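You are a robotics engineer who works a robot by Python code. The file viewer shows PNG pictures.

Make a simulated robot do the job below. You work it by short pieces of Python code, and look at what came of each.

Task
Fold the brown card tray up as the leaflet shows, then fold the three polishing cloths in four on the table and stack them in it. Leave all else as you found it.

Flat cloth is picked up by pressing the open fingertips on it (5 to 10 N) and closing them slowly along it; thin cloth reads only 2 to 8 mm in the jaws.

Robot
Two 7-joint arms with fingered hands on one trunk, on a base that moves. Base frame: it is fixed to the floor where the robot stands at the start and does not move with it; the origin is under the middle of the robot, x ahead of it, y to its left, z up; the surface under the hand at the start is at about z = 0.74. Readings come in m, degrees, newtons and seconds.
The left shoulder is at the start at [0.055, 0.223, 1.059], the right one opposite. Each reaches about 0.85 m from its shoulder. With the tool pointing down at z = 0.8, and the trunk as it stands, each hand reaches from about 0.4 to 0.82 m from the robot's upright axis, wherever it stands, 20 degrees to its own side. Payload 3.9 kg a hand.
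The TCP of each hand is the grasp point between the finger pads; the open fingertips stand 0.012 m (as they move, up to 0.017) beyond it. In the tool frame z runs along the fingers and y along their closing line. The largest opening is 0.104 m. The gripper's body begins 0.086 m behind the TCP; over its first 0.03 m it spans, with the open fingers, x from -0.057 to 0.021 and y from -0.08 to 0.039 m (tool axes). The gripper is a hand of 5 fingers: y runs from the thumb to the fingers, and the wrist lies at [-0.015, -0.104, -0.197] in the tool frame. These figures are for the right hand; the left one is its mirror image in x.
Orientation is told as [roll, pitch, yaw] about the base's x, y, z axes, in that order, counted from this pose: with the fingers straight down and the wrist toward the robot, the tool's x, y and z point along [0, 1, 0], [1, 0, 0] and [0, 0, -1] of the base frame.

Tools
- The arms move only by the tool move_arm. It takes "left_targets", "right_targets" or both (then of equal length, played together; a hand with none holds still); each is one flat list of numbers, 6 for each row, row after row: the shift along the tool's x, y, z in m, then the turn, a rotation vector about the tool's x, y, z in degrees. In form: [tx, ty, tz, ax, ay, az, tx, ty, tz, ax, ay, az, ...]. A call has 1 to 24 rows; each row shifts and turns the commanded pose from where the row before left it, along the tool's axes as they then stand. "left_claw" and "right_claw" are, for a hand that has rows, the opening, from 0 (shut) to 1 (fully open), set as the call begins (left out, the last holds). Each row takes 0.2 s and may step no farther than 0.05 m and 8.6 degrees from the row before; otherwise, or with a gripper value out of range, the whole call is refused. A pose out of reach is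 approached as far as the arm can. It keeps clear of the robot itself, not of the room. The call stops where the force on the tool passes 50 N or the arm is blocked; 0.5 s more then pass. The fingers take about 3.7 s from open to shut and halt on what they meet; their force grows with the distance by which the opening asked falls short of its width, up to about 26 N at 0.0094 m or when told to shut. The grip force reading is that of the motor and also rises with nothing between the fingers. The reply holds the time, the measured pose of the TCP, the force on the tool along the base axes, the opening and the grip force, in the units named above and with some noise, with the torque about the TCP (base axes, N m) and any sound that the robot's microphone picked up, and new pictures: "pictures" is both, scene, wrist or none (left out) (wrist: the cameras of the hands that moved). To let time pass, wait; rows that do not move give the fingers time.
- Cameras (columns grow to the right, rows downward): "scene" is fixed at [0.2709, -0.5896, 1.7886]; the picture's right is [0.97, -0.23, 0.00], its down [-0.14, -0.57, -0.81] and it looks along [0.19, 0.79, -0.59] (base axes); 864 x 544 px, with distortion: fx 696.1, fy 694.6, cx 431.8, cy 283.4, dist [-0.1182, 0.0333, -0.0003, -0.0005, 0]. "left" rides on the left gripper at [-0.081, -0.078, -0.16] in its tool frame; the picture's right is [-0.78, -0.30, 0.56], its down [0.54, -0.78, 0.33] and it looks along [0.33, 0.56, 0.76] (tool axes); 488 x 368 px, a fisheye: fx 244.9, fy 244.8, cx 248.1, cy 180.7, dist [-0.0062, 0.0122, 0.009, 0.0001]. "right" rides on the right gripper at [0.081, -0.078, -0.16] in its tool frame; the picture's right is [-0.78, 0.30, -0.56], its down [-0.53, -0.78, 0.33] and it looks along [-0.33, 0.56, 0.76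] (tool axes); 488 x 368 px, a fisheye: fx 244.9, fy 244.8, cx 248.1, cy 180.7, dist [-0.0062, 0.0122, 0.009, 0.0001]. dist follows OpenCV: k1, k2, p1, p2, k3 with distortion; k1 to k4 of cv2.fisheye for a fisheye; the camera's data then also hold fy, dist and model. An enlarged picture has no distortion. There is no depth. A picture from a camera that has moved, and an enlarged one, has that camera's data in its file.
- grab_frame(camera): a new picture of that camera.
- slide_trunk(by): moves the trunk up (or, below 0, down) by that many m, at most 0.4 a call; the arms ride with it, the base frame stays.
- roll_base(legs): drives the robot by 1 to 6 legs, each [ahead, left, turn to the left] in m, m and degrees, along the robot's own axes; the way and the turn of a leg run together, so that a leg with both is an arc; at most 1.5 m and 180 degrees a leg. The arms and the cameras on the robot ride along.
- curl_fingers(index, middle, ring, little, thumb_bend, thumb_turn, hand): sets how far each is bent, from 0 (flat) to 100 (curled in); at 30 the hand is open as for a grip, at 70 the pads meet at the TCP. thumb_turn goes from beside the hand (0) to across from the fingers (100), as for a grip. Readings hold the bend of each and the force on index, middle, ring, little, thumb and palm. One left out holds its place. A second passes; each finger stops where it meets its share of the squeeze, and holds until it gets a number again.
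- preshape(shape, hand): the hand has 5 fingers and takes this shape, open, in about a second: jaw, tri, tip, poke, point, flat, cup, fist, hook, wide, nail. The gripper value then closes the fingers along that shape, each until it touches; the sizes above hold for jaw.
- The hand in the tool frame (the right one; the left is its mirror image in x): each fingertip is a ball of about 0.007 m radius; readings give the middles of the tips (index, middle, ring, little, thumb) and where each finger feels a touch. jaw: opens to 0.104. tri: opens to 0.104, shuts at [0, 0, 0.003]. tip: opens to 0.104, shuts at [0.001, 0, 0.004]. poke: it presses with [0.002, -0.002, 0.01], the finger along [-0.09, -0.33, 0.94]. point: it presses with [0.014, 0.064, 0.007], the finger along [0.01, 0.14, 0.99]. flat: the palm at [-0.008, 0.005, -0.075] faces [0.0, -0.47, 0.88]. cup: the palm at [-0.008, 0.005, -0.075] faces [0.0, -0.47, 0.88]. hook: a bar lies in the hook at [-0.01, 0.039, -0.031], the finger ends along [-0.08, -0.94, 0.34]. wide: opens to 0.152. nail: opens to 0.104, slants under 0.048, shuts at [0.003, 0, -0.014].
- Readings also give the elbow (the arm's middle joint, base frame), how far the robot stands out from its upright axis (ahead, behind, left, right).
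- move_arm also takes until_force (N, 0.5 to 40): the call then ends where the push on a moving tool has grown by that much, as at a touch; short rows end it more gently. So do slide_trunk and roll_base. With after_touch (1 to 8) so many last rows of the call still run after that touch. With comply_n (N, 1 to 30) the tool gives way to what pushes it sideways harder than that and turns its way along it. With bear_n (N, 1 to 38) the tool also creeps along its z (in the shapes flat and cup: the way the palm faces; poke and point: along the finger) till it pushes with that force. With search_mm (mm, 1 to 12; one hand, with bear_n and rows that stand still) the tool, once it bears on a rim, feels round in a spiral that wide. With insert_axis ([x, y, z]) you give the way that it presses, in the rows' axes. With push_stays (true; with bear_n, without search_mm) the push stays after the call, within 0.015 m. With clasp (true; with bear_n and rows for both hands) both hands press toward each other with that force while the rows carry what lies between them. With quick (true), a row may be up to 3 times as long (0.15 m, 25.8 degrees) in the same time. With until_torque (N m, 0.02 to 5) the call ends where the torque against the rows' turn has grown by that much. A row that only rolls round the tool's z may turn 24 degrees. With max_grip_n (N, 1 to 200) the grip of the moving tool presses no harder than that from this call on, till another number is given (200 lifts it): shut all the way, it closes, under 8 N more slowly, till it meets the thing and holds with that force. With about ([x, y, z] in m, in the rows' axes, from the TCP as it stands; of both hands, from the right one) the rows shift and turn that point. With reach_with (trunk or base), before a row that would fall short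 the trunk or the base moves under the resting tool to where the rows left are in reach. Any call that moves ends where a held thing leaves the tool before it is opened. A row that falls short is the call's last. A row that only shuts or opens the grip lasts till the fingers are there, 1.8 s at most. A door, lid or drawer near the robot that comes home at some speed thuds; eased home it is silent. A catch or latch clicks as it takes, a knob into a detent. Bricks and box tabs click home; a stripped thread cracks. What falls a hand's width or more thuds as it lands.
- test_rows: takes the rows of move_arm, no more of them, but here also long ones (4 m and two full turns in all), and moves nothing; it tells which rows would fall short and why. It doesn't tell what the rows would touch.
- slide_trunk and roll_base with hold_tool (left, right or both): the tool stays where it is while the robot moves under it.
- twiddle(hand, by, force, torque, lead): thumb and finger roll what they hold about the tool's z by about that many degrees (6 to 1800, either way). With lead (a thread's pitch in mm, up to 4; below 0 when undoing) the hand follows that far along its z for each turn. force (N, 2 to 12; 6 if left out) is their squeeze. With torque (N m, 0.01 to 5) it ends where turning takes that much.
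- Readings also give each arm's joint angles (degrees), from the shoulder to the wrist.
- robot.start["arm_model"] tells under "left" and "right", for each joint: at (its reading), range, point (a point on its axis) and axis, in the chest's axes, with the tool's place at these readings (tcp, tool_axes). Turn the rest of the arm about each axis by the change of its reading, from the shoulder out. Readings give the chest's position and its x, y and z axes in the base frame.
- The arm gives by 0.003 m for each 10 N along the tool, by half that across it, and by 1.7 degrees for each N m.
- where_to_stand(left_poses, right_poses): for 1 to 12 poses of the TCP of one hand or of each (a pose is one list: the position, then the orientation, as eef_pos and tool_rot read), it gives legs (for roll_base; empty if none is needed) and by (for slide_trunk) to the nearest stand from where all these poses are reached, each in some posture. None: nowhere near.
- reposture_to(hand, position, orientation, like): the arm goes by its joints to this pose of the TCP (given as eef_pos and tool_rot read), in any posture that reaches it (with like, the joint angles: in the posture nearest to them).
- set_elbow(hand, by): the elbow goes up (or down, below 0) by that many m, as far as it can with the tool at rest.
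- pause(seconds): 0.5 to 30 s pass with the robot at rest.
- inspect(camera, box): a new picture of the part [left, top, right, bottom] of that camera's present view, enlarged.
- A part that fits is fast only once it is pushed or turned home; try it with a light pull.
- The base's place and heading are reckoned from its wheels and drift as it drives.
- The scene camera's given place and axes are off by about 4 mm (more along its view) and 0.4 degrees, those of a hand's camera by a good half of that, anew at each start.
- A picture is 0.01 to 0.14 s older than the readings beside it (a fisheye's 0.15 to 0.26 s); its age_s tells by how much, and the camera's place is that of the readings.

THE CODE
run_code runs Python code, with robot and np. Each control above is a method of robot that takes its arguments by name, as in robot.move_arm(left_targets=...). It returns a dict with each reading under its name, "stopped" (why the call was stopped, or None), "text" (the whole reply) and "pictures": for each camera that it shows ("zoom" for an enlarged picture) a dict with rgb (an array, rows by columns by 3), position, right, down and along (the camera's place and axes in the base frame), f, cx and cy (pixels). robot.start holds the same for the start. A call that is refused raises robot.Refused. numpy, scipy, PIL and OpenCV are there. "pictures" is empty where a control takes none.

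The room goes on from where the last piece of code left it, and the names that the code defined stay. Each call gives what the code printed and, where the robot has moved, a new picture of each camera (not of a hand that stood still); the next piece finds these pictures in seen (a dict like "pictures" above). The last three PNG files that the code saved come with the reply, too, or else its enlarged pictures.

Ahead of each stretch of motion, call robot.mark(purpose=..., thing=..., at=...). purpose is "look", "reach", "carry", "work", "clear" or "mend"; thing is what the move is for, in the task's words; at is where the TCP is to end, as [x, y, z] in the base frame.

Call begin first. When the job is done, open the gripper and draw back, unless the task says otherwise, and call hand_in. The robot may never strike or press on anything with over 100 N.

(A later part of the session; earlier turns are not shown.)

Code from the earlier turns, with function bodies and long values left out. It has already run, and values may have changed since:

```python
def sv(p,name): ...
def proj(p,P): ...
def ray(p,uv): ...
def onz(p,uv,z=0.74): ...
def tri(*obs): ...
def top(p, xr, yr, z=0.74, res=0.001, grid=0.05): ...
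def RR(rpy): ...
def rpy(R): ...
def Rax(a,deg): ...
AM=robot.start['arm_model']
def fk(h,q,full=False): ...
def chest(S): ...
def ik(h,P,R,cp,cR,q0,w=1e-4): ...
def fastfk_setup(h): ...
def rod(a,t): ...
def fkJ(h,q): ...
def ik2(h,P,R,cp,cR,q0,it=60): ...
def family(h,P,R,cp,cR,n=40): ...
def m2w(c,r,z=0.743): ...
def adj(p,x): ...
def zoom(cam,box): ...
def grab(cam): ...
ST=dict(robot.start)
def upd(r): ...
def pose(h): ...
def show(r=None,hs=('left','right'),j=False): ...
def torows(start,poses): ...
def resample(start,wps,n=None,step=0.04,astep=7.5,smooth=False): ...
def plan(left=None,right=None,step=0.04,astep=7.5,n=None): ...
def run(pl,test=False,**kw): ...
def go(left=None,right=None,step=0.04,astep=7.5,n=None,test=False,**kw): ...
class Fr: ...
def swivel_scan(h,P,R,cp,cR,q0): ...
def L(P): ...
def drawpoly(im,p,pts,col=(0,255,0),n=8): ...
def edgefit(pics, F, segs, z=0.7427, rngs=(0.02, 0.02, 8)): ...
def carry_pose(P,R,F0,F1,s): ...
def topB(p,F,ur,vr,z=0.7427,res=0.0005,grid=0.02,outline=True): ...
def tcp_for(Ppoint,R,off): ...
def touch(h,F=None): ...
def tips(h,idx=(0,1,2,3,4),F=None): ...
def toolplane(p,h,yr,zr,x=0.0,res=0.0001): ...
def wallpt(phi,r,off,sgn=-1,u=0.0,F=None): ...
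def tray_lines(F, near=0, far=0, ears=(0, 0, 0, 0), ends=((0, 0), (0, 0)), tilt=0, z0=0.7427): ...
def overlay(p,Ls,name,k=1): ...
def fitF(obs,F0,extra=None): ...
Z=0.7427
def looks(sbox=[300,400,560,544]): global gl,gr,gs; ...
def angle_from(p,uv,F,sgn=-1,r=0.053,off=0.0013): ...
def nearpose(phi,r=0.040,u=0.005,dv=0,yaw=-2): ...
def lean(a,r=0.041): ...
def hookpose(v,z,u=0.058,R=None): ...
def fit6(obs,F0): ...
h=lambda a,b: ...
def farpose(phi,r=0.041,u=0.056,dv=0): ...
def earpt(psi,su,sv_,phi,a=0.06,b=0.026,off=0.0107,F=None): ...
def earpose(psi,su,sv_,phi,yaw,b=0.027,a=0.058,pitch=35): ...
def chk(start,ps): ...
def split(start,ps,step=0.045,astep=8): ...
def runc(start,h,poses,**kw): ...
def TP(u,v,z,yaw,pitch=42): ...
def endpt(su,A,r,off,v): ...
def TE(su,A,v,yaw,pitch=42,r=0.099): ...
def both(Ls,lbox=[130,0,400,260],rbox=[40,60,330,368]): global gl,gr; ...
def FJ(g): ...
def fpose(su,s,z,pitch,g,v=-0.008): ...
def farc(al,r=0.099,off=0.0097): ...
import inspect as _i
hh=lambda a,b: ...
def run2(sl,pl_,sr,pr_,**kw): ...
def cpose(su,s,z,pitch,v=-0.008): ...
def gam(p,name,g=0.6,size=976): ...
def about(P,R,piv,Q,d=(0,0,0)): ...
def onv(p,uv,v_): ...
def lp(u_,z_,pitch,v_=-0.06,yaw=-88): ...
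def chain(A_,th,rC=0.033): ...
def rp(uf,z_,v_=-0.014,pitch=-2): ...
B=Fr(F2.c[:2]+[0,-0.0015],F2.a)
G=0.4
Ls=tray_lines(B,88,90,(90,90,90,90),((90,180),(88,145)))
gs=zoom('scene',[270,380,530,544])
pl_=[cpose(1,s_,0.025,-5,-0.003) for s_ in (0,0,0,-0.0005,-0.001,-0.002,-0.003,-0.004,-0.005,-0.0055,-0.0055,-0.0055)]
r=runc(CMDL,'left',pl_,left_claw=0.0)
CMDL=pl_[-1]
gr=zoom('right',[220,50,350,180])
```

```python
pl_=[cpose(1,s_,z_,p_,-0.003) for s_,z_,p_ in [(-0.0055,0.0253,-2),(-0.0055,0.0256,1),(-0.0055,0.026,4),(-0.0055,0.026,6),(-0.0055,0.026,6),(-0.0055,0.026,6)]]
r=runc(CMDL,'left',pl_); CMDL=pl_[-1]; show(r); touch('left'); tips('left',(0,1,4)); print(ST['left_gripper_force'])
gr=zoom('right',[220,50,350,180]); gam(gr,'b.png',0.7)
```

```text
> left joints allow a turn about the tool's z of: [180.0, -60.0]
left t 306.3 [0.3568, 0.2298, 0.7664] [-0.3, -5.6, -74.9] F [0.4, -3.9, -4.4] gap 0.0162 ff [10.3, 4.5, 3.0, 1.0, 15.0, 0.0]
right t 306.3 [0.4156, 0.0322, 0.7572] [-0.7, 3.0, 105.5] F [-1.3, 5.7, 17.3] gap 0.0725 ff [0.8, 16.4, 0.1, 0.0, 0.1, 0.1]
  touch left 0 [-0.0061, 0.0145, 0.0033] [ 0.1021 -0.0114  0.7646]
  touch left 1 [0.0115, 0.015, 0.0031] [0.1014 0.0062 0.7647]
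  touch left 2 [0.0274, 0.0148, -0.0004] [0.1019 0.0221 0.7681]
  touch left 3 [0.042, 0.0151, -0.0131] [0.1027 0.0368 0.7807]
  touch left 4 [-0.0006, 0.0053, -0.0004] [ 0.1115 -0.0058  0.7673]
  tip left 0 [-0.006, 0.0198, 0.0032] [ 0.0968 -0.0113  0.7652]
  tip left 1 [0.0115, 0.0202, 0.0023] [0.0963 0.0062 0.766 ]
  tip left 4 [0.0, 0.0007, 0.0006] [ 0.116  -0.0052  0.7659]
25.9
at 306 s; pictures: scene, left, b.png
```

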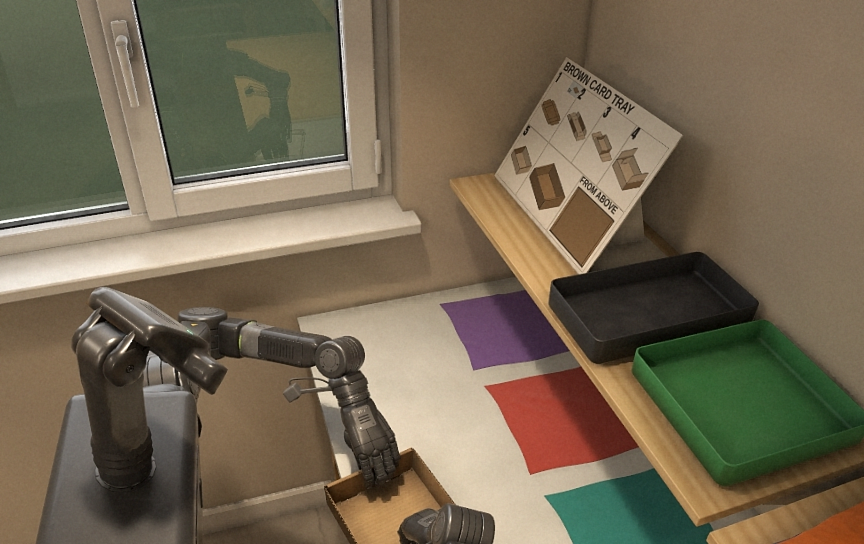

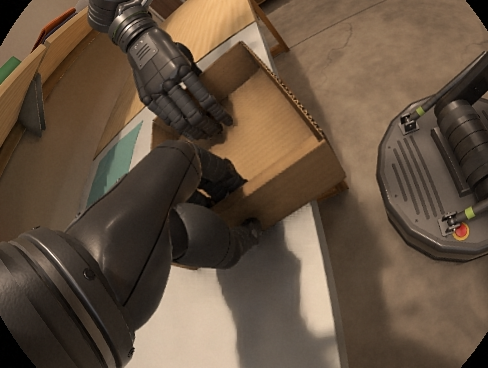

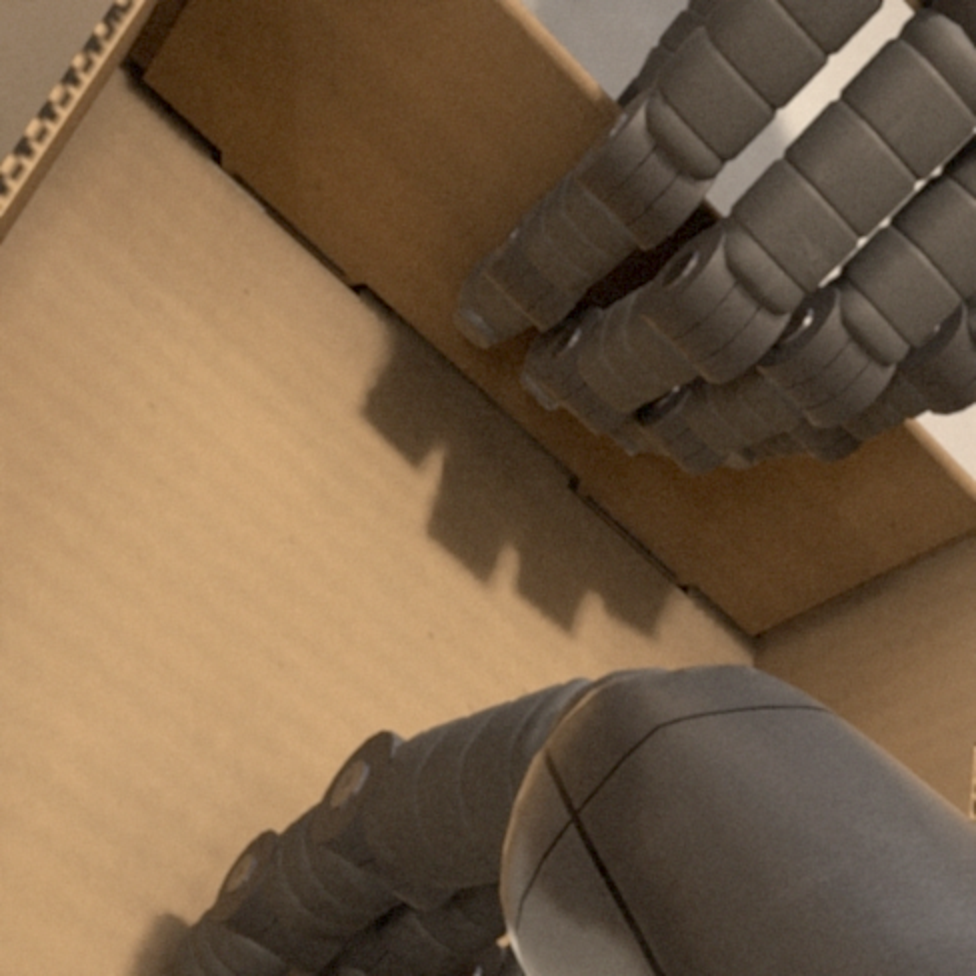

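```python
pl_=[cpose(1,s_,z_,p_,-0.003) for s_,z_,p_ in [(-0.005,0.0245,2),(-0.005,0.023,-2),(-0.005,0.0215,-6),(-0.005,0.020,-9),(-0.005,0.019,-11),(-0.005,0.019,-11)]]
robot.mark(purpose='work',thing='tabs of the left inner wall',at=list(pl_[-1][0]))
r=runc(CMDL,'left',pl_); CMDL=pl_[-1]; show(r); touch('left'); tips('left',(0,1,4)); print(ST['left_gripper_force'])
gr=zoom('right',[220,40,350,170]); gam(gr,'b.png',0.7)
gs=zoom('scene',[320,450,440,526]); sv(gs,'a.png')
```

```text
> left joints allow a turn about the tool's z of: [180.0, -60.0]
left t 307.9 [0.3575, 0.2276, 0.7669] [0.0, 10.6, -74.7] F [-0.7, -1.5, 9.5] gap 0.0163 ff [11.9, 5.1, 2.3, 0.0, 18.1, 0.1]
right t 307.9 [0.4155, 0.0319, 0.7569] [-0.8, 3.0, 105.4] F [0.0, 4.1, 18.6] gap 0.0726 ff [0.7, 17.9, 0.0, 0.0, 0.0, 0.0]
  touch left 0 [-0.0053, 0.0144, 0.0035] [ 0.101  -0.0104  0.7608]
  touch left 1 [0.0112, 0.0135, 0.003] [0.1017 0.0061 0.7615]
  touch left 2 [0.027, 0.0135, -0.001] [0.1009 0.0219 0.7654]
  touch left 4 [0.0006, 0.0039, 0.0002] [ 0.1107 -0.0045  0.766 ]
  tip left 0 [-0.0056, 0.0178, 0.0029] [ 0.0975 -0.0107  0.7608]
  tip left 1 [0.0104, 0.0193, 0.0023] [0.0959 0.0053 0.7611]
  tip left 4 [0.0001, -0.0012, 0.0015] [ 0.1159 -0.005   0.7656]
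25.9
at 308 s; pictures: scene, left, b.png, a.png
```

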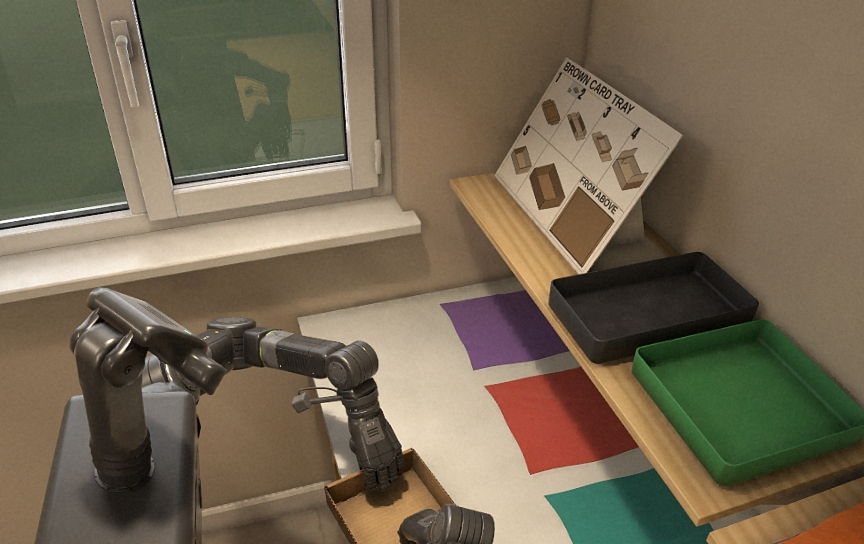

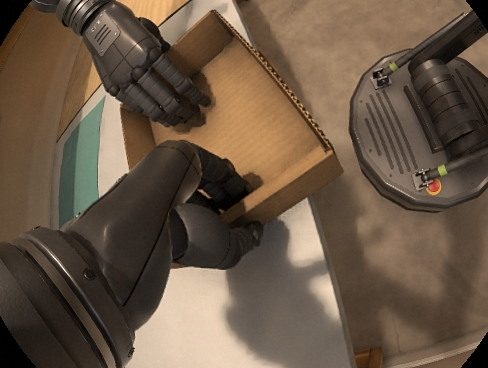

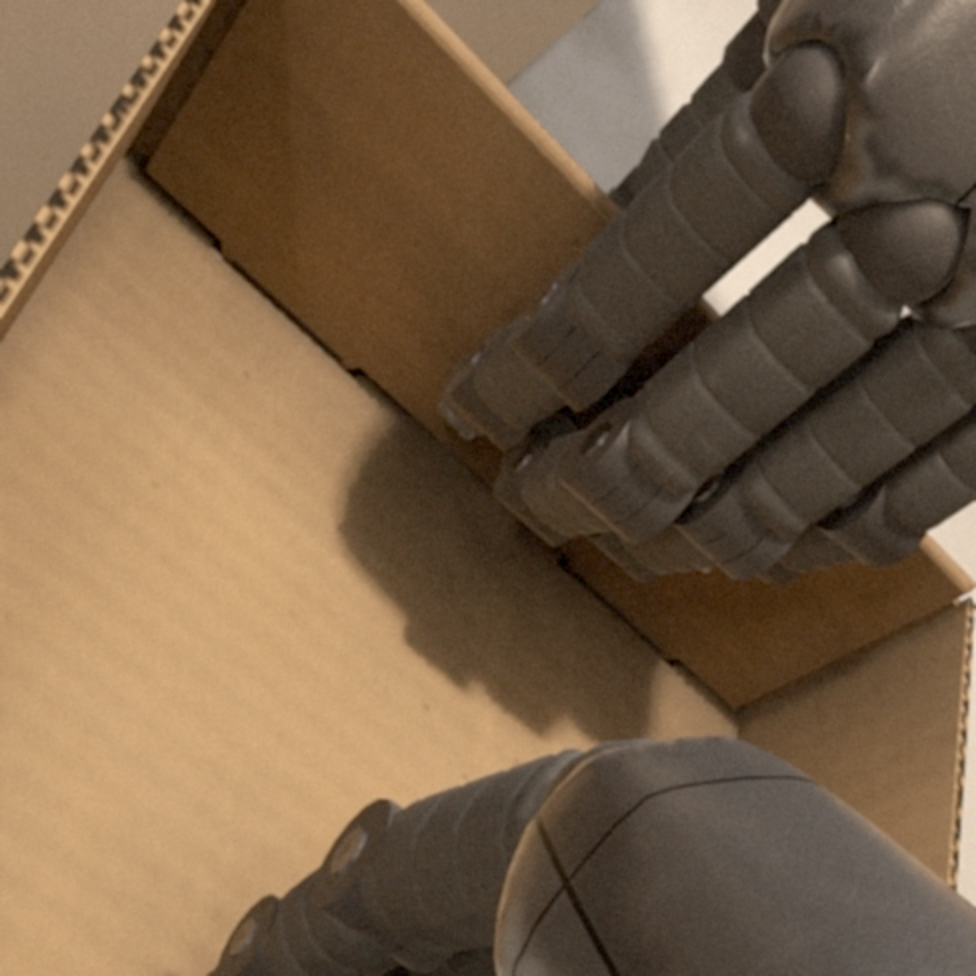

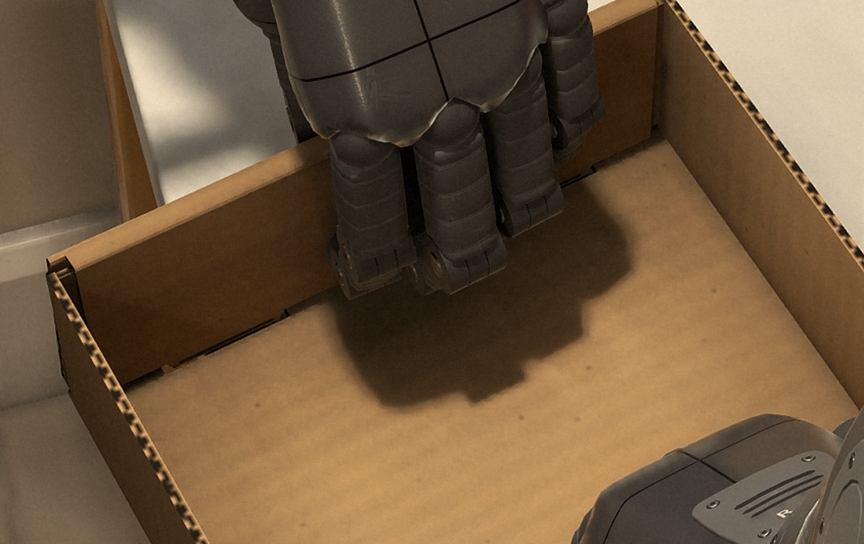

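```python
PKr=np.array([0.002,-0.002,0.01]); TIPr=np.array([0.0023,0.0011,0.0023])
Rp=B.R(88,18,12)
Pp=tcp_for(B.w(0.0995,0.0705,Z+0.0625),Rp,TIPr)
Pr,Rr=pose('right'); st=(Pr+[0,0,-0.008],Rr)
up=[(Pr+[0,0,0.02],Rr),(Pr+[0,0,0.055],Rr),(Pr+B.v*0.015+B.u*0.01+[0,0,0.075],B.R(90,2,2))]
way=[(B.w(0.03,0.08,Z+0.09),B.R(88,16,9)),(Pp+B.v*0.003+[0,0,0.018],Rp),(Pp+[0,0,0.008],Rp)]
print(robot.test_rows(right_targets=torows(st,up+way+[(Pp-[0,0,0.01],Rp)]))['text'])
```

```text
every row is in reach
right fingertips at the last pose, as now bent (base frame): [[0.421, 0.269, 0.795], [0.437, 0.273, 0.792], [0.453, 0.278, 0.792], [0.471, 0.28, 0.801], [0.447, 0.189, 0.771]]
at 308 s; pictures: scene
```

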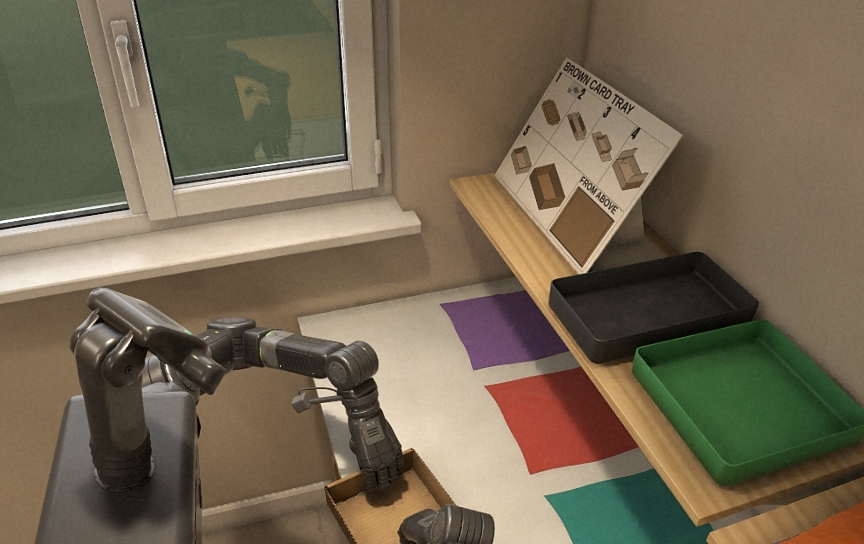

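```python
robot.mark(purpose='reach',thing='top of the left end wall',at=list(Pp))
r=runc(st,'right',up)
r=upd(robot.preshape(shape='poke',hand='right'))
r=go(right=way); show(r); tips('right',(0,)); touch('left')
gr=zoom('right',[130,130,330,330]); overlay(gr,Ls,'b.png',2)
gs=zoom('scene',[340,410,460,486]); overlay(gs,Ls,'a.png',1)
Pr,Rr=pose('right'); print('tip px',proj(gr,Pr+Rr@np.array(ST['right_fingertips'][0]))*2)
```

```text
> right joints allow a turn about the tool's z of: [120.0, -20.0]
left t 313.7 [0.358, 0.2275, 0.7672] [-0.1, 10.6, -74.7] F [-2.1, -2.5, 11.5] gap 0.0133 ff [11.9, 5.8, 2.5, 0.0, 18.4, 0.0]
right t 313.7 [0.4374, 0.2329, 0.8154] [11.7, -17.8, 103.5] F [-0.2, 0.2, 0.0] gap 0.0 ff [0.0, 0.1, 0.0, 0.1, 0.1, 0.1]
  tip right 0 [0.0023, 0.0002, 0.0029] [0.0992 0.0705 0.8132]
  touch left 0 [-0.0074, 0.0144, 0.0026] [ 0.1006 -0.0121  0.762 ]
  touch left 1 [0.0099, 0.0142, 0.0045] [0.1011 0.0052 0.7601]
  touch left 2 [0.0279, 0.0117, -0.0004] [0.1025 0.0232 0.7654]
  touch left 4 [0.0002, 0.0039, -0.0003] [ 0.1103 -0.0044  0.7668]
tip px [558.7948 401.1112]
at 314 s; pictures: scene, right, left, b.png, a.png
```

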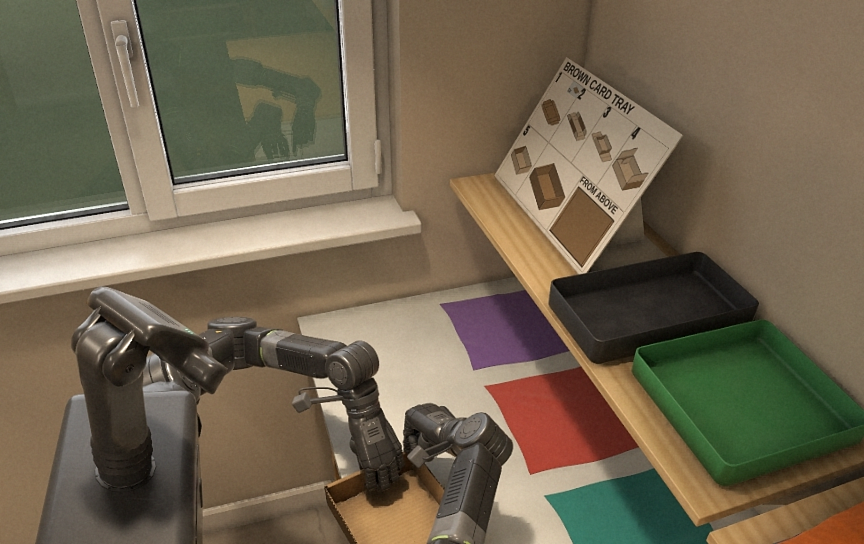

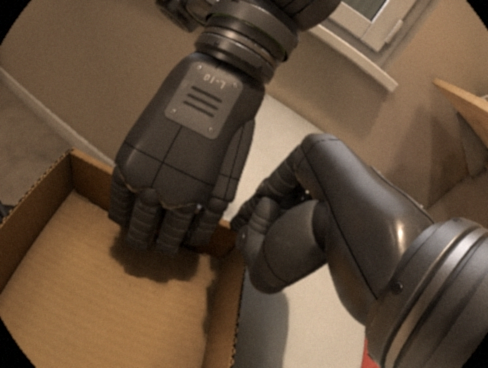

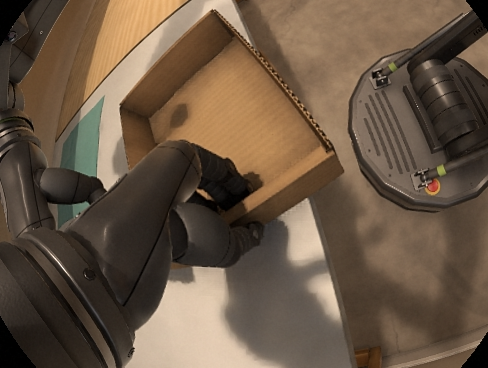

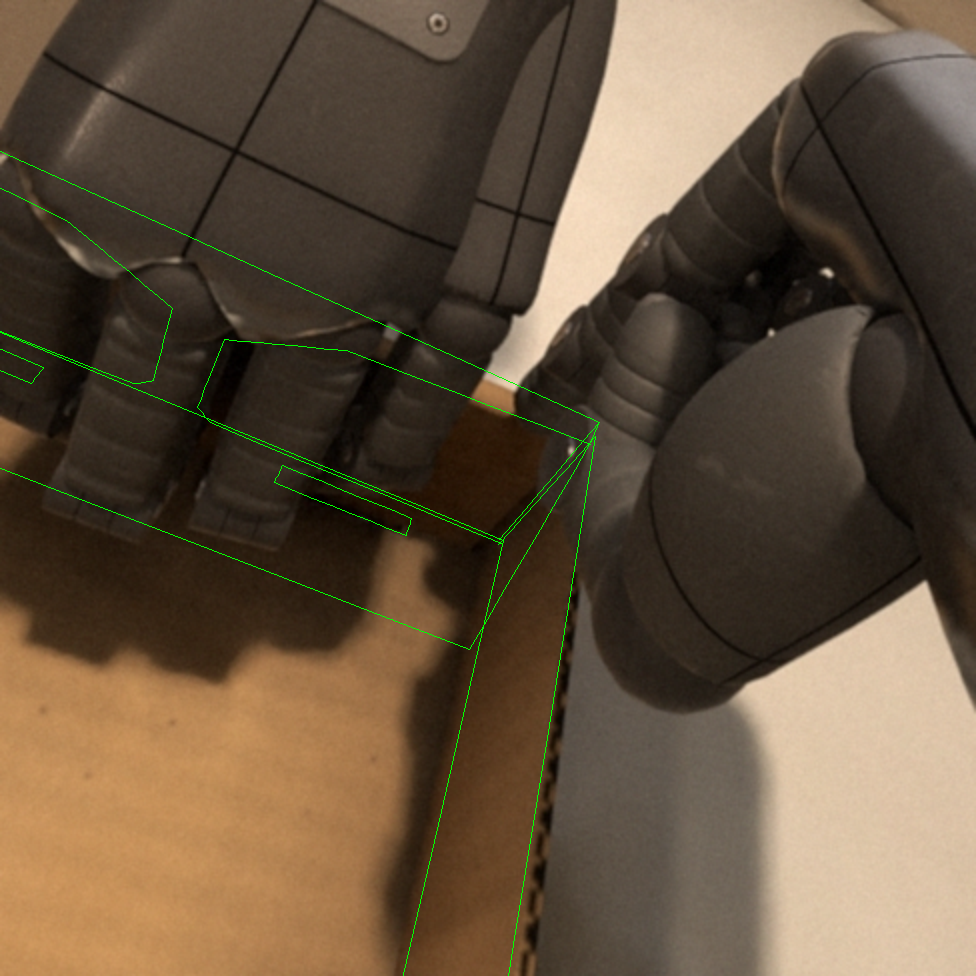

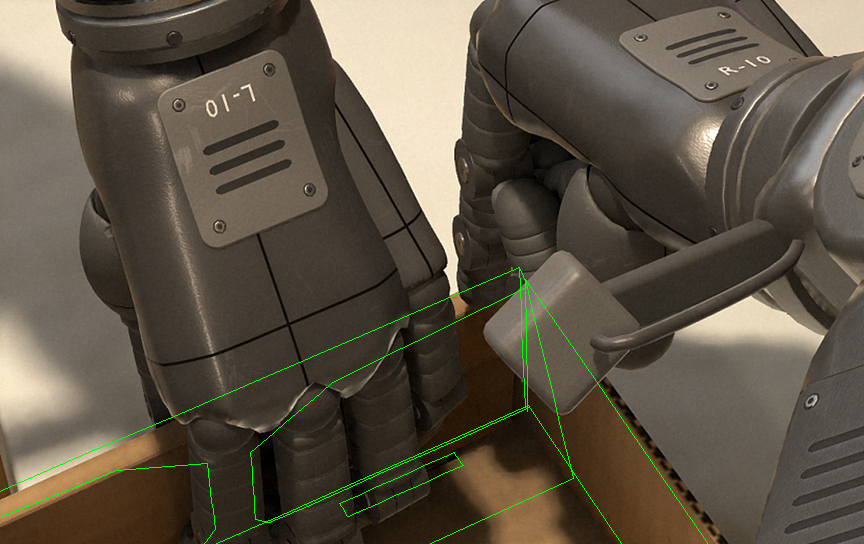

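```python
e_o=B.l(onz(gr,hh(497,383),Z+0.055)); e_i=B.l(onz(gr,hh(490,408),Z+0.055)); print(e_o.round(4),e_i.round(4))
print('scene',B.l(onz(gs,(453,294),Z+0.055)).round(4),B.l(onz(gs,(458,313),Z+0.055)).round(4),B.l(onz(gs,(100,452),Z+0.055)).round(4),B.l(onz(gs,(106,476),Z+0.055)).round(4))
```

```text
[0.1106 0.0611 0.7977] [0.1035 0.0611 0.7977]
scene [0.1132 0.0668 0.7977] [0.107  0.0651 0.7977] [ 0.1114 -0.0342  0.7977] [ 0.1038 -0.036   0.7977]
at 314 s; pictures: none, as the robot has not moved
```

```python
Pr,Rr=pose('right'); Pt=Pr+B.u*0.0018+[0,0,-0.009]
robot.mark(purpose='work',thing='top of the left end wall',at=list(Pt))
r=runc((Pr,Rr),'right',[(Pt+[0,0,0.003],Rr),(Pt,Rr)]); touch('right')
r=upd(robot.move_arm(right_targets=[0]*6*7,bear_n=25)); show(r); touch('right'); tips('right',(0,))
gs=zoom('scene',[320,450,440,526]); sv(gs,'a.png')
```

```text
> right joints allow a turn about the tool's z of: [40.0, -20.0]
  > heard: click, click
left t 316.5 [0.3577, 0.228, 0.7662] [0.0, 10.9, -74.5] F [-0.3, -0.2, 8.1] gap 0.013 ff [10.9, 5.5, 2.3, 0.0, 18.2, 0.0]
right t 316.5 [0.4366, 0.2342, 0.8026] [11.6, -18.7, 103.5] F [2.4, -3.9, 25.3] gap 0.0 ff [27.0, 0.0, 0.1, 0.1, 0.0, 0.0]
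  touch right 0 [0.0, 0.002, 0.0104] [0.1049 0.071  0.7936]
  tip right 0 [0.0023, 0.0002, 0.0029] [0.1007 0.0701 0.8004]
at 316 s; pictures: scene, right, a.png
```

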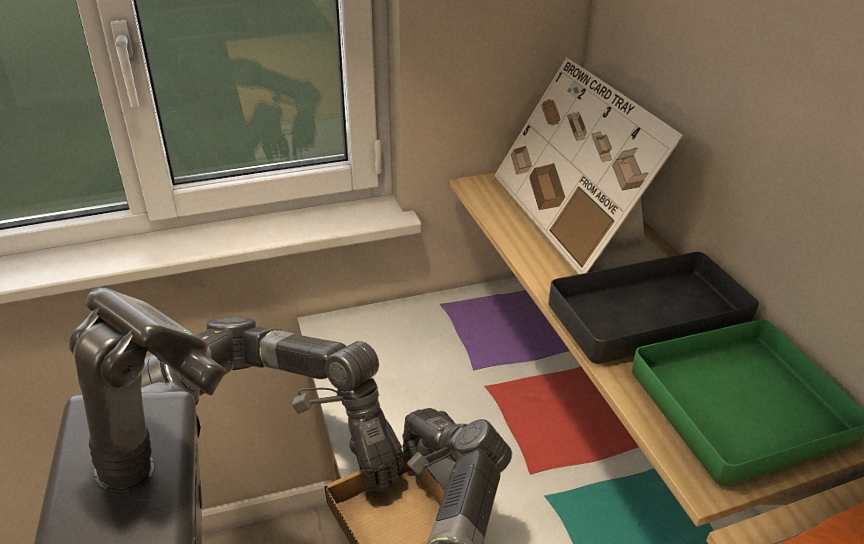

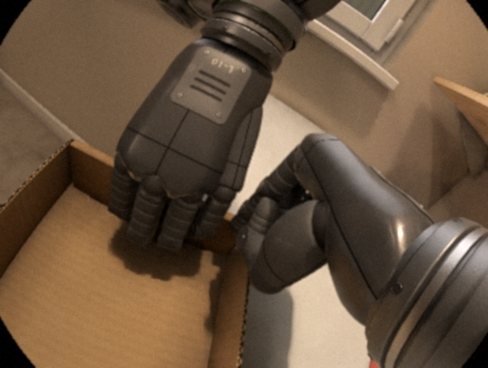

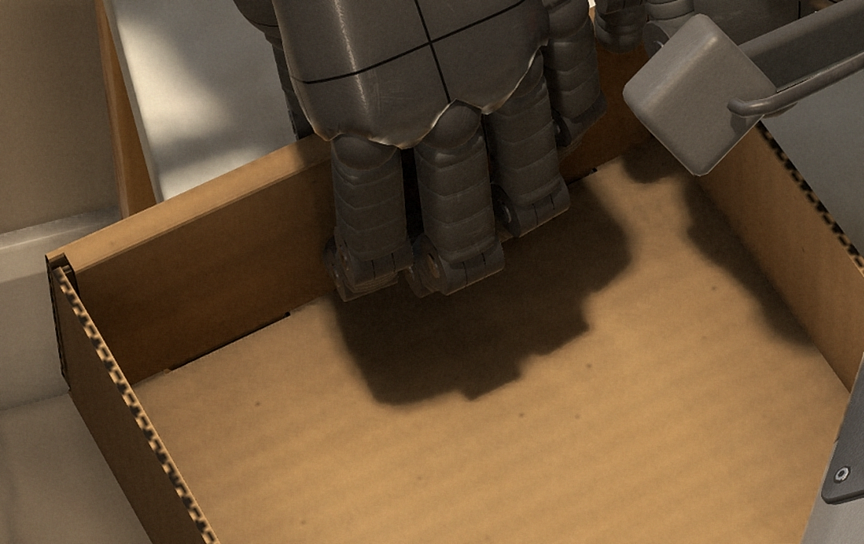

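```python
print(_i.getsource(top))
gs=zoom('scene',[420,270,740,471]); sv(gs,'a.png')
gs2=zoom('scene',[470,355,770,544]); sv(gs2,'b.png')
ps=grab('scene'); t=top(ps,(0.3,1.0),(0.0,0.8),0.741,0.0008,0.05)
print(type(t))
if hasattr(t,'save'): t.save('c.png')
```

```text
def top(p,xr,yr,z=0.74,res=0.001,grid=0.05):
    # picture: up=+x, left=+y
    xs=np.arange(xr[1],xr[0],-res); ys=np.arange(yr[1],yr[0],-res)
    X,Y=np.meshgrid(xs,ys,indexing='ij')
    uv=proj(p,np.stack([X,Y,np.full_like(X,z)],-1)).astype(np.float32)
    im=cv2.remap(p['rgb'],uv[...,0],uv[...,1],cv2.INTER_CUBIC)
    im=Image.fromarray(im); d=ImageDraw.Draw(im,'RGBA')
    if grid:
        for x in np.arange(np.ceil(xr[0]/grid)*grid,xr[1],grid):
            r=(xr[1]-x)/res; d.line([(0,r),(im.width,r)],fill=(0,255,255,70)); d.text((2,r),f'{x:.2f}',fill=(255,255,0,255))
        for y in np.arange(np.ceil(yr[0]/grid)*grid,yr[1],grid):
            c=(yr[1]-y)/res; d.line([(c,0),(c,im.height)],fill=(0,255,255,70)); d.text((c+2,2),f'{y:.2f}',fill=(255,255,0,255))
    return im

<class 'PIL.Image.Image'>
at 316 s; pictures: a.png, b.png, c.png
```

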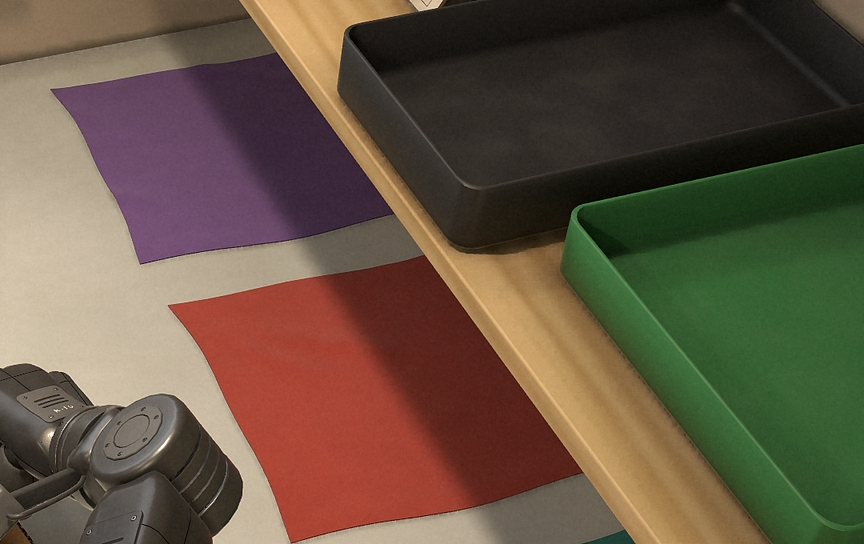

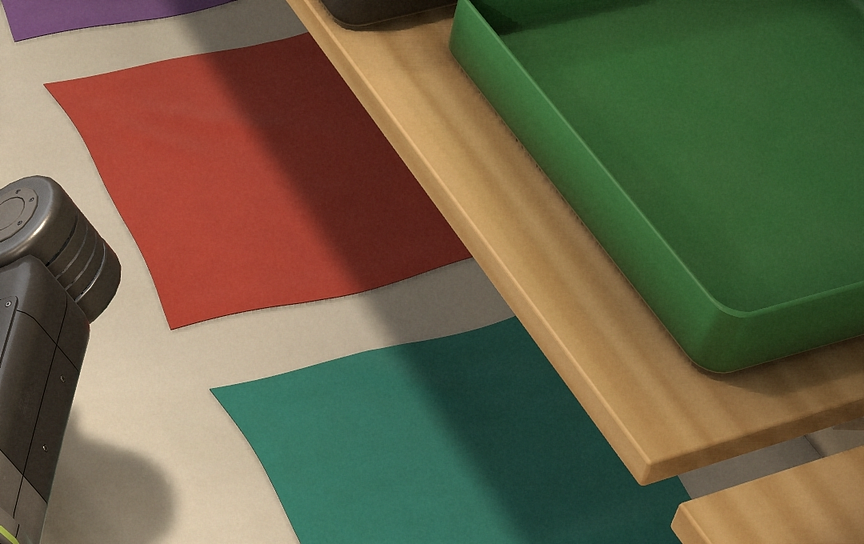

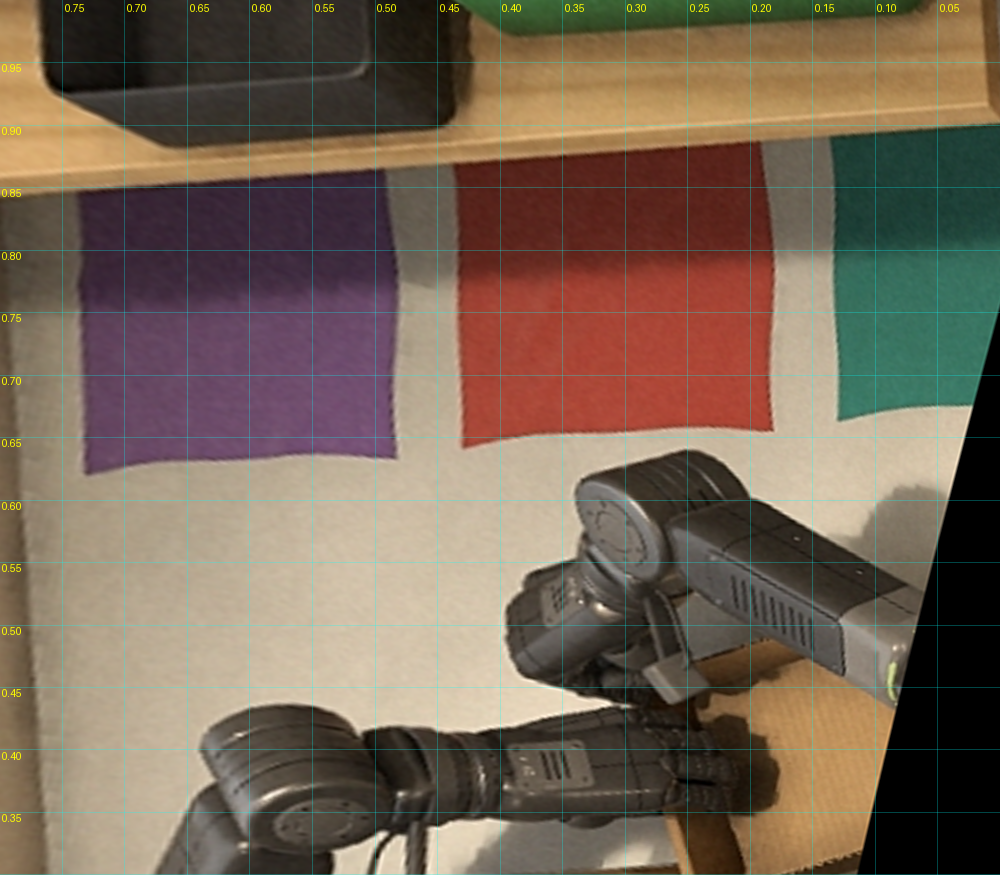

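```python
print(AM['left']['range'])
CL={'teal':((0.797,0.008),2.0),'red':((0.778,0.308),2.0),'purple':((0.757,0.610),2.0)}
for k,(c_,a_) in CL.items():
    F=Fr(c_,a_)
    lp_=[list(F.w(0.1,0,0.752))+list(rpy(F.R(-5,0,-4)))]; rp_=[list(F.w(-0.1,0,0.752))+list(rpy(F.R(5,0,4)))]
    w=robot.where_to_stand(left_poses=[[float(x) for x in p] for p in lp_],right_poses=[[float(x) for x in p] for p in rp_]); print(k,w['text'])
cp,cR=chest(ST)
for h_ in ('left','right'):
    p_,r_,J_,Ps_=fkJ(h_,np.array(ST[h_+'_joint angles'])); W_=cp+Ps_@cR.T; print(h_,W_.round(3), np.linalg.norm(W_[3]-W_[1]),np.linalg.norm(W_[5]-W_[3]))
```

```text
[[-66.0, 170.0], [-23.0, 147.0], [-147.0, 147.0], [2.0, 144.0], [-164.0, 164.0], [-115.0, 115.0], [-172.0, 172.0]]
teal legs: [[0.3, 0.15, 0.0]]
by: 0.1
red legs: [[0.225, 0.15, 0.0]]
by: 0.0
purple legs: [[0.225, 0.375, 0.0]]
by: 0.0
left [[0.053 0.151 1.06 ]
 [0.053 0.22  1.06 ]
 [0.074 0.304 1.014]
 [0.142 0.495 0.905]
 [0.22  0.438 0.924]
 [0.354 0.293 0.981]
 [0.361 0.269 0.931]] 0.3281728126027183 0.3030397463656389
right [[ 0.053 -0.156  1.06 ]
 [ 0.053 -0.226  1.059]
 [ 0.146 -0.213  1.031]
 [ 0.362 -0.165  0.967]
 [ 0.426 -0.09   0.957]
 [ 0.526  0.089  0.95 ]
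 [ 0.507  0.131  0.92 ]] 0.3281833792875159 0.30301554750501536
at 316 s; pictures: scene
```

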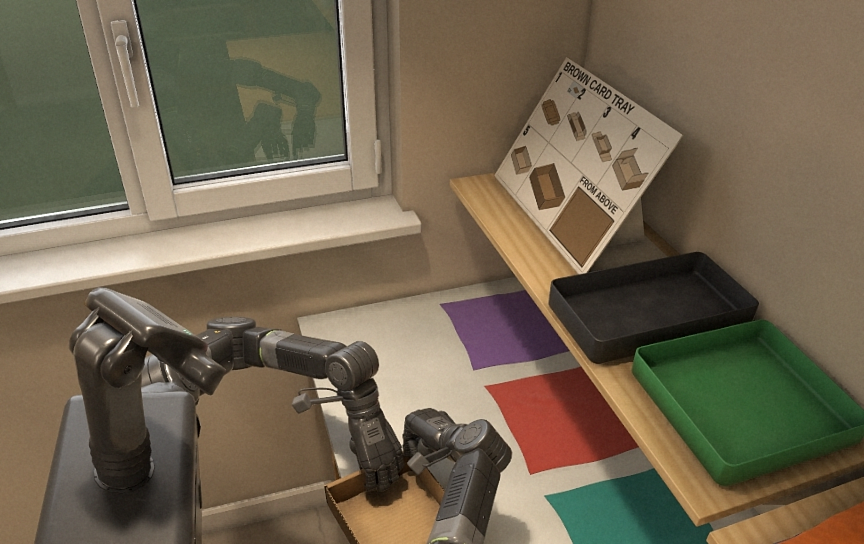

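```python
cp0,cR0=chest(ST)
def scan(h_,P,R,base,q0=None,lab=''):
    cp=cp0+np.array([base[0],base[1],0]); cR=cR0
    q0=q0 if q0 is not None else ([25,44,-32,130,26,-62,28] if h_=='left' else [25,44,-32,110,26,-62,28])
    out=swivel_scan(h_,np.array(P),R,cp,cR,q0)
    if not out: print(lab,h_,'NONE'); return
    out.sort(key=lambda o:-o[2]); q,el,m=out[0]
    good=[o for o in out if o[2]>8]
    print(lab,h_,'margin',round(m),'q',q.round(0),'elbow',el.round(2),'| elbow y range',(round(min(o[1][1] for o in good),2),round(max(o[1][1] for o in good),2)) if good else None)
base=(0.10,0.15)
for k in ('teal','red'):
    F=Fr(*CL[k])
    scan('left',F.w(0.1,0,0.752),F.R(-5,0,-4),base,lab=k); scan('right',F.w(-0.1,0,0.752),F.R(5,0,4),base,lab=k)
for x_,z_,p_ in ((0.63,0.885,20),(0.50,0.765,35)):
    F=Fr((x_,0.29),2)
    scan('left',F.w(0.1,0,z_),F.R(-5,p_,-4),base,lab=str(x_)); scan('right',F.w(-0.1,0,z_),F.R(5,p_,4),base,lab=str(x_))
F=Fr((0.565,0.29),2); q90=[77,33,-80,112,82,-65,-19]
scan('right',F.w(0,0,0.755),F.R(90,0),base,q90,'fold2'); scan('right',F.w(0.07,0,0.89),F.R(90,15),base,q90,'fold2 up'); scan('right',F.w(-0.05,0,0.765),F.R(90,30),base,q90,'fold2 dn')
F=Fr((0.45,-0.015),4)
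scan('right',F.w(0.075,0,0.94),F.R(90,15),base,q90,'tray up'); scan('right',F.w(-0.04,0,0.775),F.R(90,15),base,q90,'tray dn')
scan('left',[0.65,0.50,0.752],RR([0,0,0]),base,lab='purple corner')
for ro in (4,-4): print(ro, (Fr((0,0),0).R(0,0,ro)@np.array([0,0,-1])).round(2))
```

```text
teal left margin 23 q [ 88.  -0. -91.  46.  55. -54.  57.] elbow [0.47 0.35 1.  ] | elbow y range (np.float64(0.28), np.float64(0.35))
teal right margin 58 q [ 87.  35. -88.  62.  71. -45.  27.] elbow [ 0.43 -0.25  1.  ] | elbow y range (np.float64(-0.25), np.float64(-0.02))
red left margin 64 q [ 80.  41. -79.  71.  61. -50.  34.] elbow [0.4  0.57 0.98] | elbow y range (np.float64(0.32), np.float64(0.57))
red right margin 22 q [ 88.  -1. -92.  48.  55. -54.  55.] elbow [ 0.47 -0.05  1.  ] | elbow y range (np.float64(-0.05), np.float64(0.0))
0.63 left margin 17 q [ 35.  -2.  13. 127.  11. -98. -10.] elbow [0.32 0.36 0.78] | elbow y range (np.float64(0.33), np.float64(0.67))
0.63 right margin 32 q [101.  18. -98. 112.  32. -80.  96.] elbow [ 0.47 -0.16  1.07] | elbow y range (np.float64(-0.16), np.float64(0.01))
0.5 left margin 3 q [-21.  49.  -8. 141. -21. -40.  64.] elbow [0.06 0.62 0.86] | elbow y range None
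0.5 right margin 19 q [ 45.  18. -87. 125. -34. -92.  78.] elbow [ 0.34 -0.16  0.8 ] | elbow y range (np.float64(-0.16), np.float64(0.0))
fold2 right margin 30 q [ 87.   7. -93.  78.  95. -49. -26.] elbow [ 0.47 -0.09  0.99] | elbow y range (np.float64(-0.09), np.float64(0.02))
fold2 up right margin 27 q [ 98.   4. -90.  78. 110. -42. -27.] elbow [ 0.48 -0.08  1.05] | elbow y range (np.float64(-0.08), np.float64(0.02))
fold2 dn right margin 48 q [ 66.  25. -74.  87. 114. -40. -61.] elbow [ 0.41 -0.19  0.9 ] | elbow y range (np.float64(-0.2), np.float64(0.01))
tray up right margin 18 q [109.  62. -92. 126. 128. -49. -41.] elbow [ 0.32 -0.35  1.09] | elbow y range (np.float64(-0.35), np.float64(-0.21))
tray dn right margin 29 q [ 75.  75. -86. 115. 128. -51. -77.] elbow [ 0.25 -0.39  1.02] | elbow y range (np.float64(-0.39), np.float64(-0.25))
purple corner left margin 43 q [ 38.  52. -26. 101.  44. -70.  26.] elbow [0.27 0.62 0.89] | elbow y range (np.float64(0.32), np.float64(0.67))
4 [ 0.   -0.07  1.  ]
-4 [0.   0.07 1.  ]
at 316 s; pictures: none, as the robot has not moved
```

```python
pl=grab('left'); gl=zoom('left',[288,20,488,220]); gam(gl,'a.png',0.7)
for zz in (0.1,0.2,0.3):
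    print(zz,[onz(pl,uv,zz)[:2].round(3).tolist() for uv in [(349,130),(362,170),(395,202),(430,211),(356,85),(380,58)]])
ps=grab('scene'); g3=zoom('scene',[0,260,450,544]); gam(g3,'b.png',0.7,864)
```

```text
0.1 [[0.256, -0.098], [0.259, 0.056], [0.181, 0.192], [0.073, 0.255], [0.164, -0.265], [0.021, -0.346]]
0.2 [[0.258, -0.057], [0.26, 0.079], [0.191, 0.199], [0.096, 0.255], [0.176, -0.203], [0.05, -0.275]]
0.3 [[0.259, -0.015], [0.261, 0.102], [0.202, 0.206], [0.12, 0.254], [0.189, -0.142], [0.08, -0.203]]
at 316 s; pictures: a.png, b.png
```

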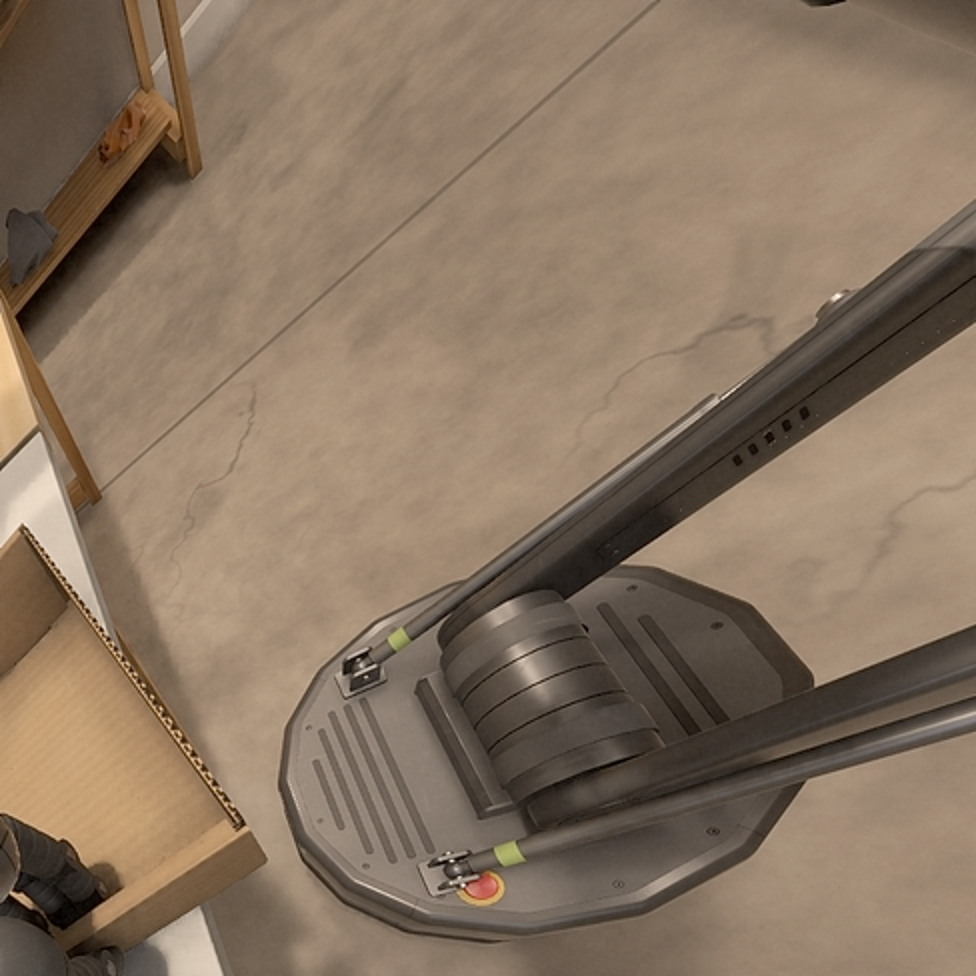

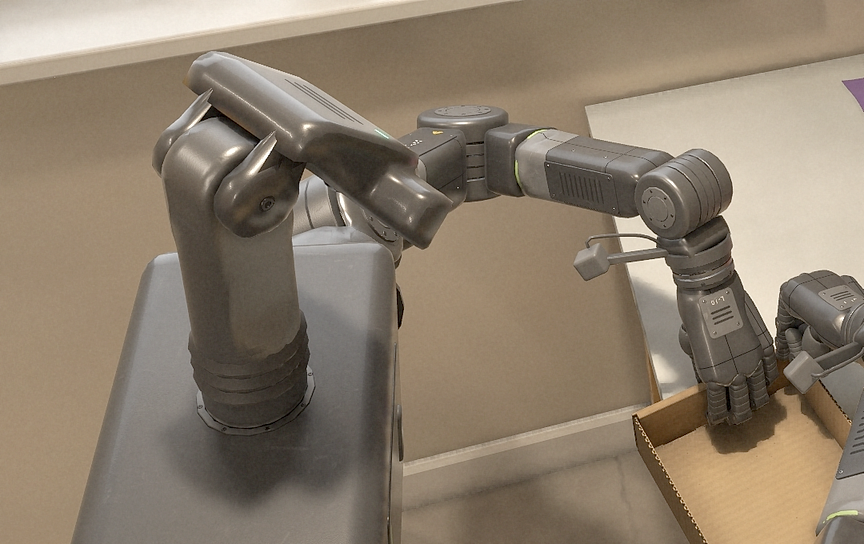

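```python
Pa,Ra=pose('left'); Pr,Rr=pose('right')
stl=(Pa+[0,0,-0.005],Ra)
pv=Pa+Ra@np.array([0,0.009,0.002])
P1,R1=about(Pa,Ra,pv,Rax(Ra[:,0],-5.5),(0,0,0.0012)); print(rpy(R1))
F1=Fr((0.452,-0.012),3.0)
pl_=[stl,stl,(Pa+[0,0,-0.001],Ra),(P1,R1),(P1,R1)]+[carry_pose(P1,R1,B,F1,s) for s in (0.06,0.18,0.33,0.5,0.67,0.82,0.94,1.0)]
wr=[(Pr+[0,0,0.03],Rr),(Pr+np.array([0.03,-0.03,0.065]),B.R(85,16,8)),([0.54,0.03,0.89],RR([0,-12,55])),([0.58,-0.09,0.88],RR([0,-10,15]))]
pr_=[(Pr+[0,0,0.008],Rr)]+resample((Pr+[0,0,0.008],Rr),wr,14)
print(robot.test_rows(left_targets=torows(stl,pl_+[pl_[-1]]*2),right_targets=torows((Pr,Rr),pr_))['text'])
for i in range(0,15,2): print(i,pl_[min(i,12)][0].round(3),np.round(pr_[i][0],3),rpy(pr_[i][1]).round(0))
```

```text
[  0.    5.4 -74.5]
every row is in reach
left fingertips at the last pose, as now bent (base frame): [[0.435, 0.086, 0.761], [0.452, 0.086, 0.761], [0.469, 0.088, 0.766], [0.485, 0.088, 0.777], [0.441, 0.105, 0.765]]
right fingertips at the last pose, as now bent (base frame): [[0.579, -0.087, 0.867], [0.57, -0.1, 0.916], [0.57, -0.116, 0.924], [0.571, -0.128, 0.931], [0.568, -0.085, 0.91]]
0 [0.358 0.228 0.761] [0.437 0.234 0.811] [ 12. -19. 104.]
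2 [0.358 0.228 0.765] [0.467 0.203 0.868] [  8. -16. 100.]
4 [0.358 0.228 0.767] [0.489 0.15  0.875] [  6. -14.  86.]
6 [0.373 0.206 0.767] [0.512 0.097 0.881] [  3. -13.  73.]
8 [0.399 0.166 0.767] [0.534 0.044 0.888] [  1. -12.  59.]
10 [0.426 0.126 0.767] [ 0.551 -0.002  0.887] [  0. -11.  44.]
12 [0.441 0.103 0.767] [ 0.565 -0.046  0.884] [  0. -11.  30.]
14 [0.441 0.103 0.767] [ 0.58 -0.09  0.88] [  0. -10.  15.]
at 316 s; pictures: scene
```

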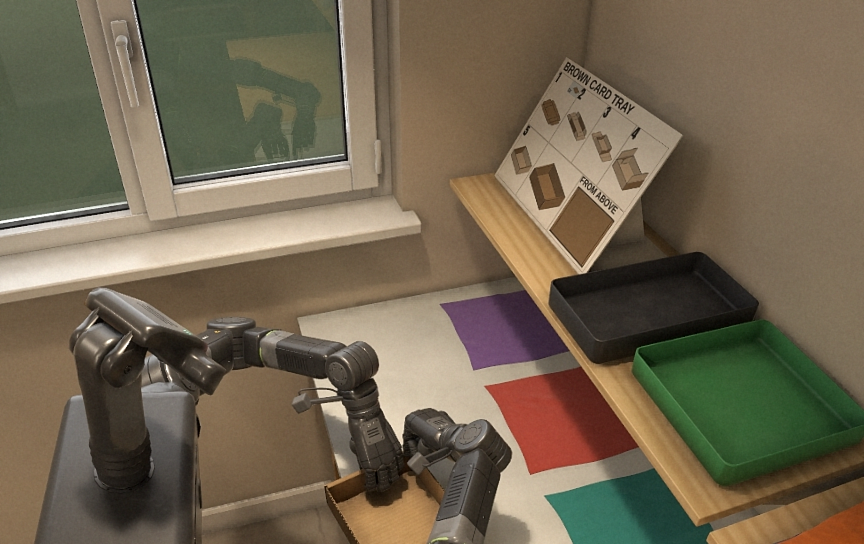

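```python
robot.mark(purpose='carry',thing='card tray',at=list(pl_[-1][0]))
r=run2(stl,pl_,(Pr+[0,0,-0.004],Rr),pr_); show(r,j=True); CMDL=pl_[-1]
B=Fr((0.452,-0.012),4.0); Ls=tray_lines(B,89,90,(90,90,90,90),((90,180),(90,180)))
gr=grab('right'); overlay(gr,Ls,'b.png',2)
gl=grab('left'); overlay(gl,Ls,'a.png',2)
```

```text
> left joints allow a turn about the tool's z of: [160.0, -100.0]
  > right joints allow a turn about the tool's z of: [130.0, -30.0]
left t 320.7 [0.441, 0.1041, 0.766] [-0.1, 5.6, -87.2] F [-0.2, -0.3, -0.4] gap 0.0115 ff [11.7, 4.8, 2.2, 0.0, 18.4, 0.1] q [51.0, 33.3, -41.7, 107.2, 73.7, -88.2, -34.2] el [0.254, 0.392, 0.862]
right t 320.7 [0.5799, -0.0894, 0.8745] [-0.6, -9.9, 15.5] F [-0.1, 0.2, 0.1] gap 0.0 ff [0.1, 0.0, 0.0, 0.0, 0.0, 0.0] q [112.4, 37.0, -108.7, 107.7, 51.3, -54.6, 72.7] el [0.321, -0.405, 1.119]
at 321 s; pictures: scene, right, left, b.png, a.png
```

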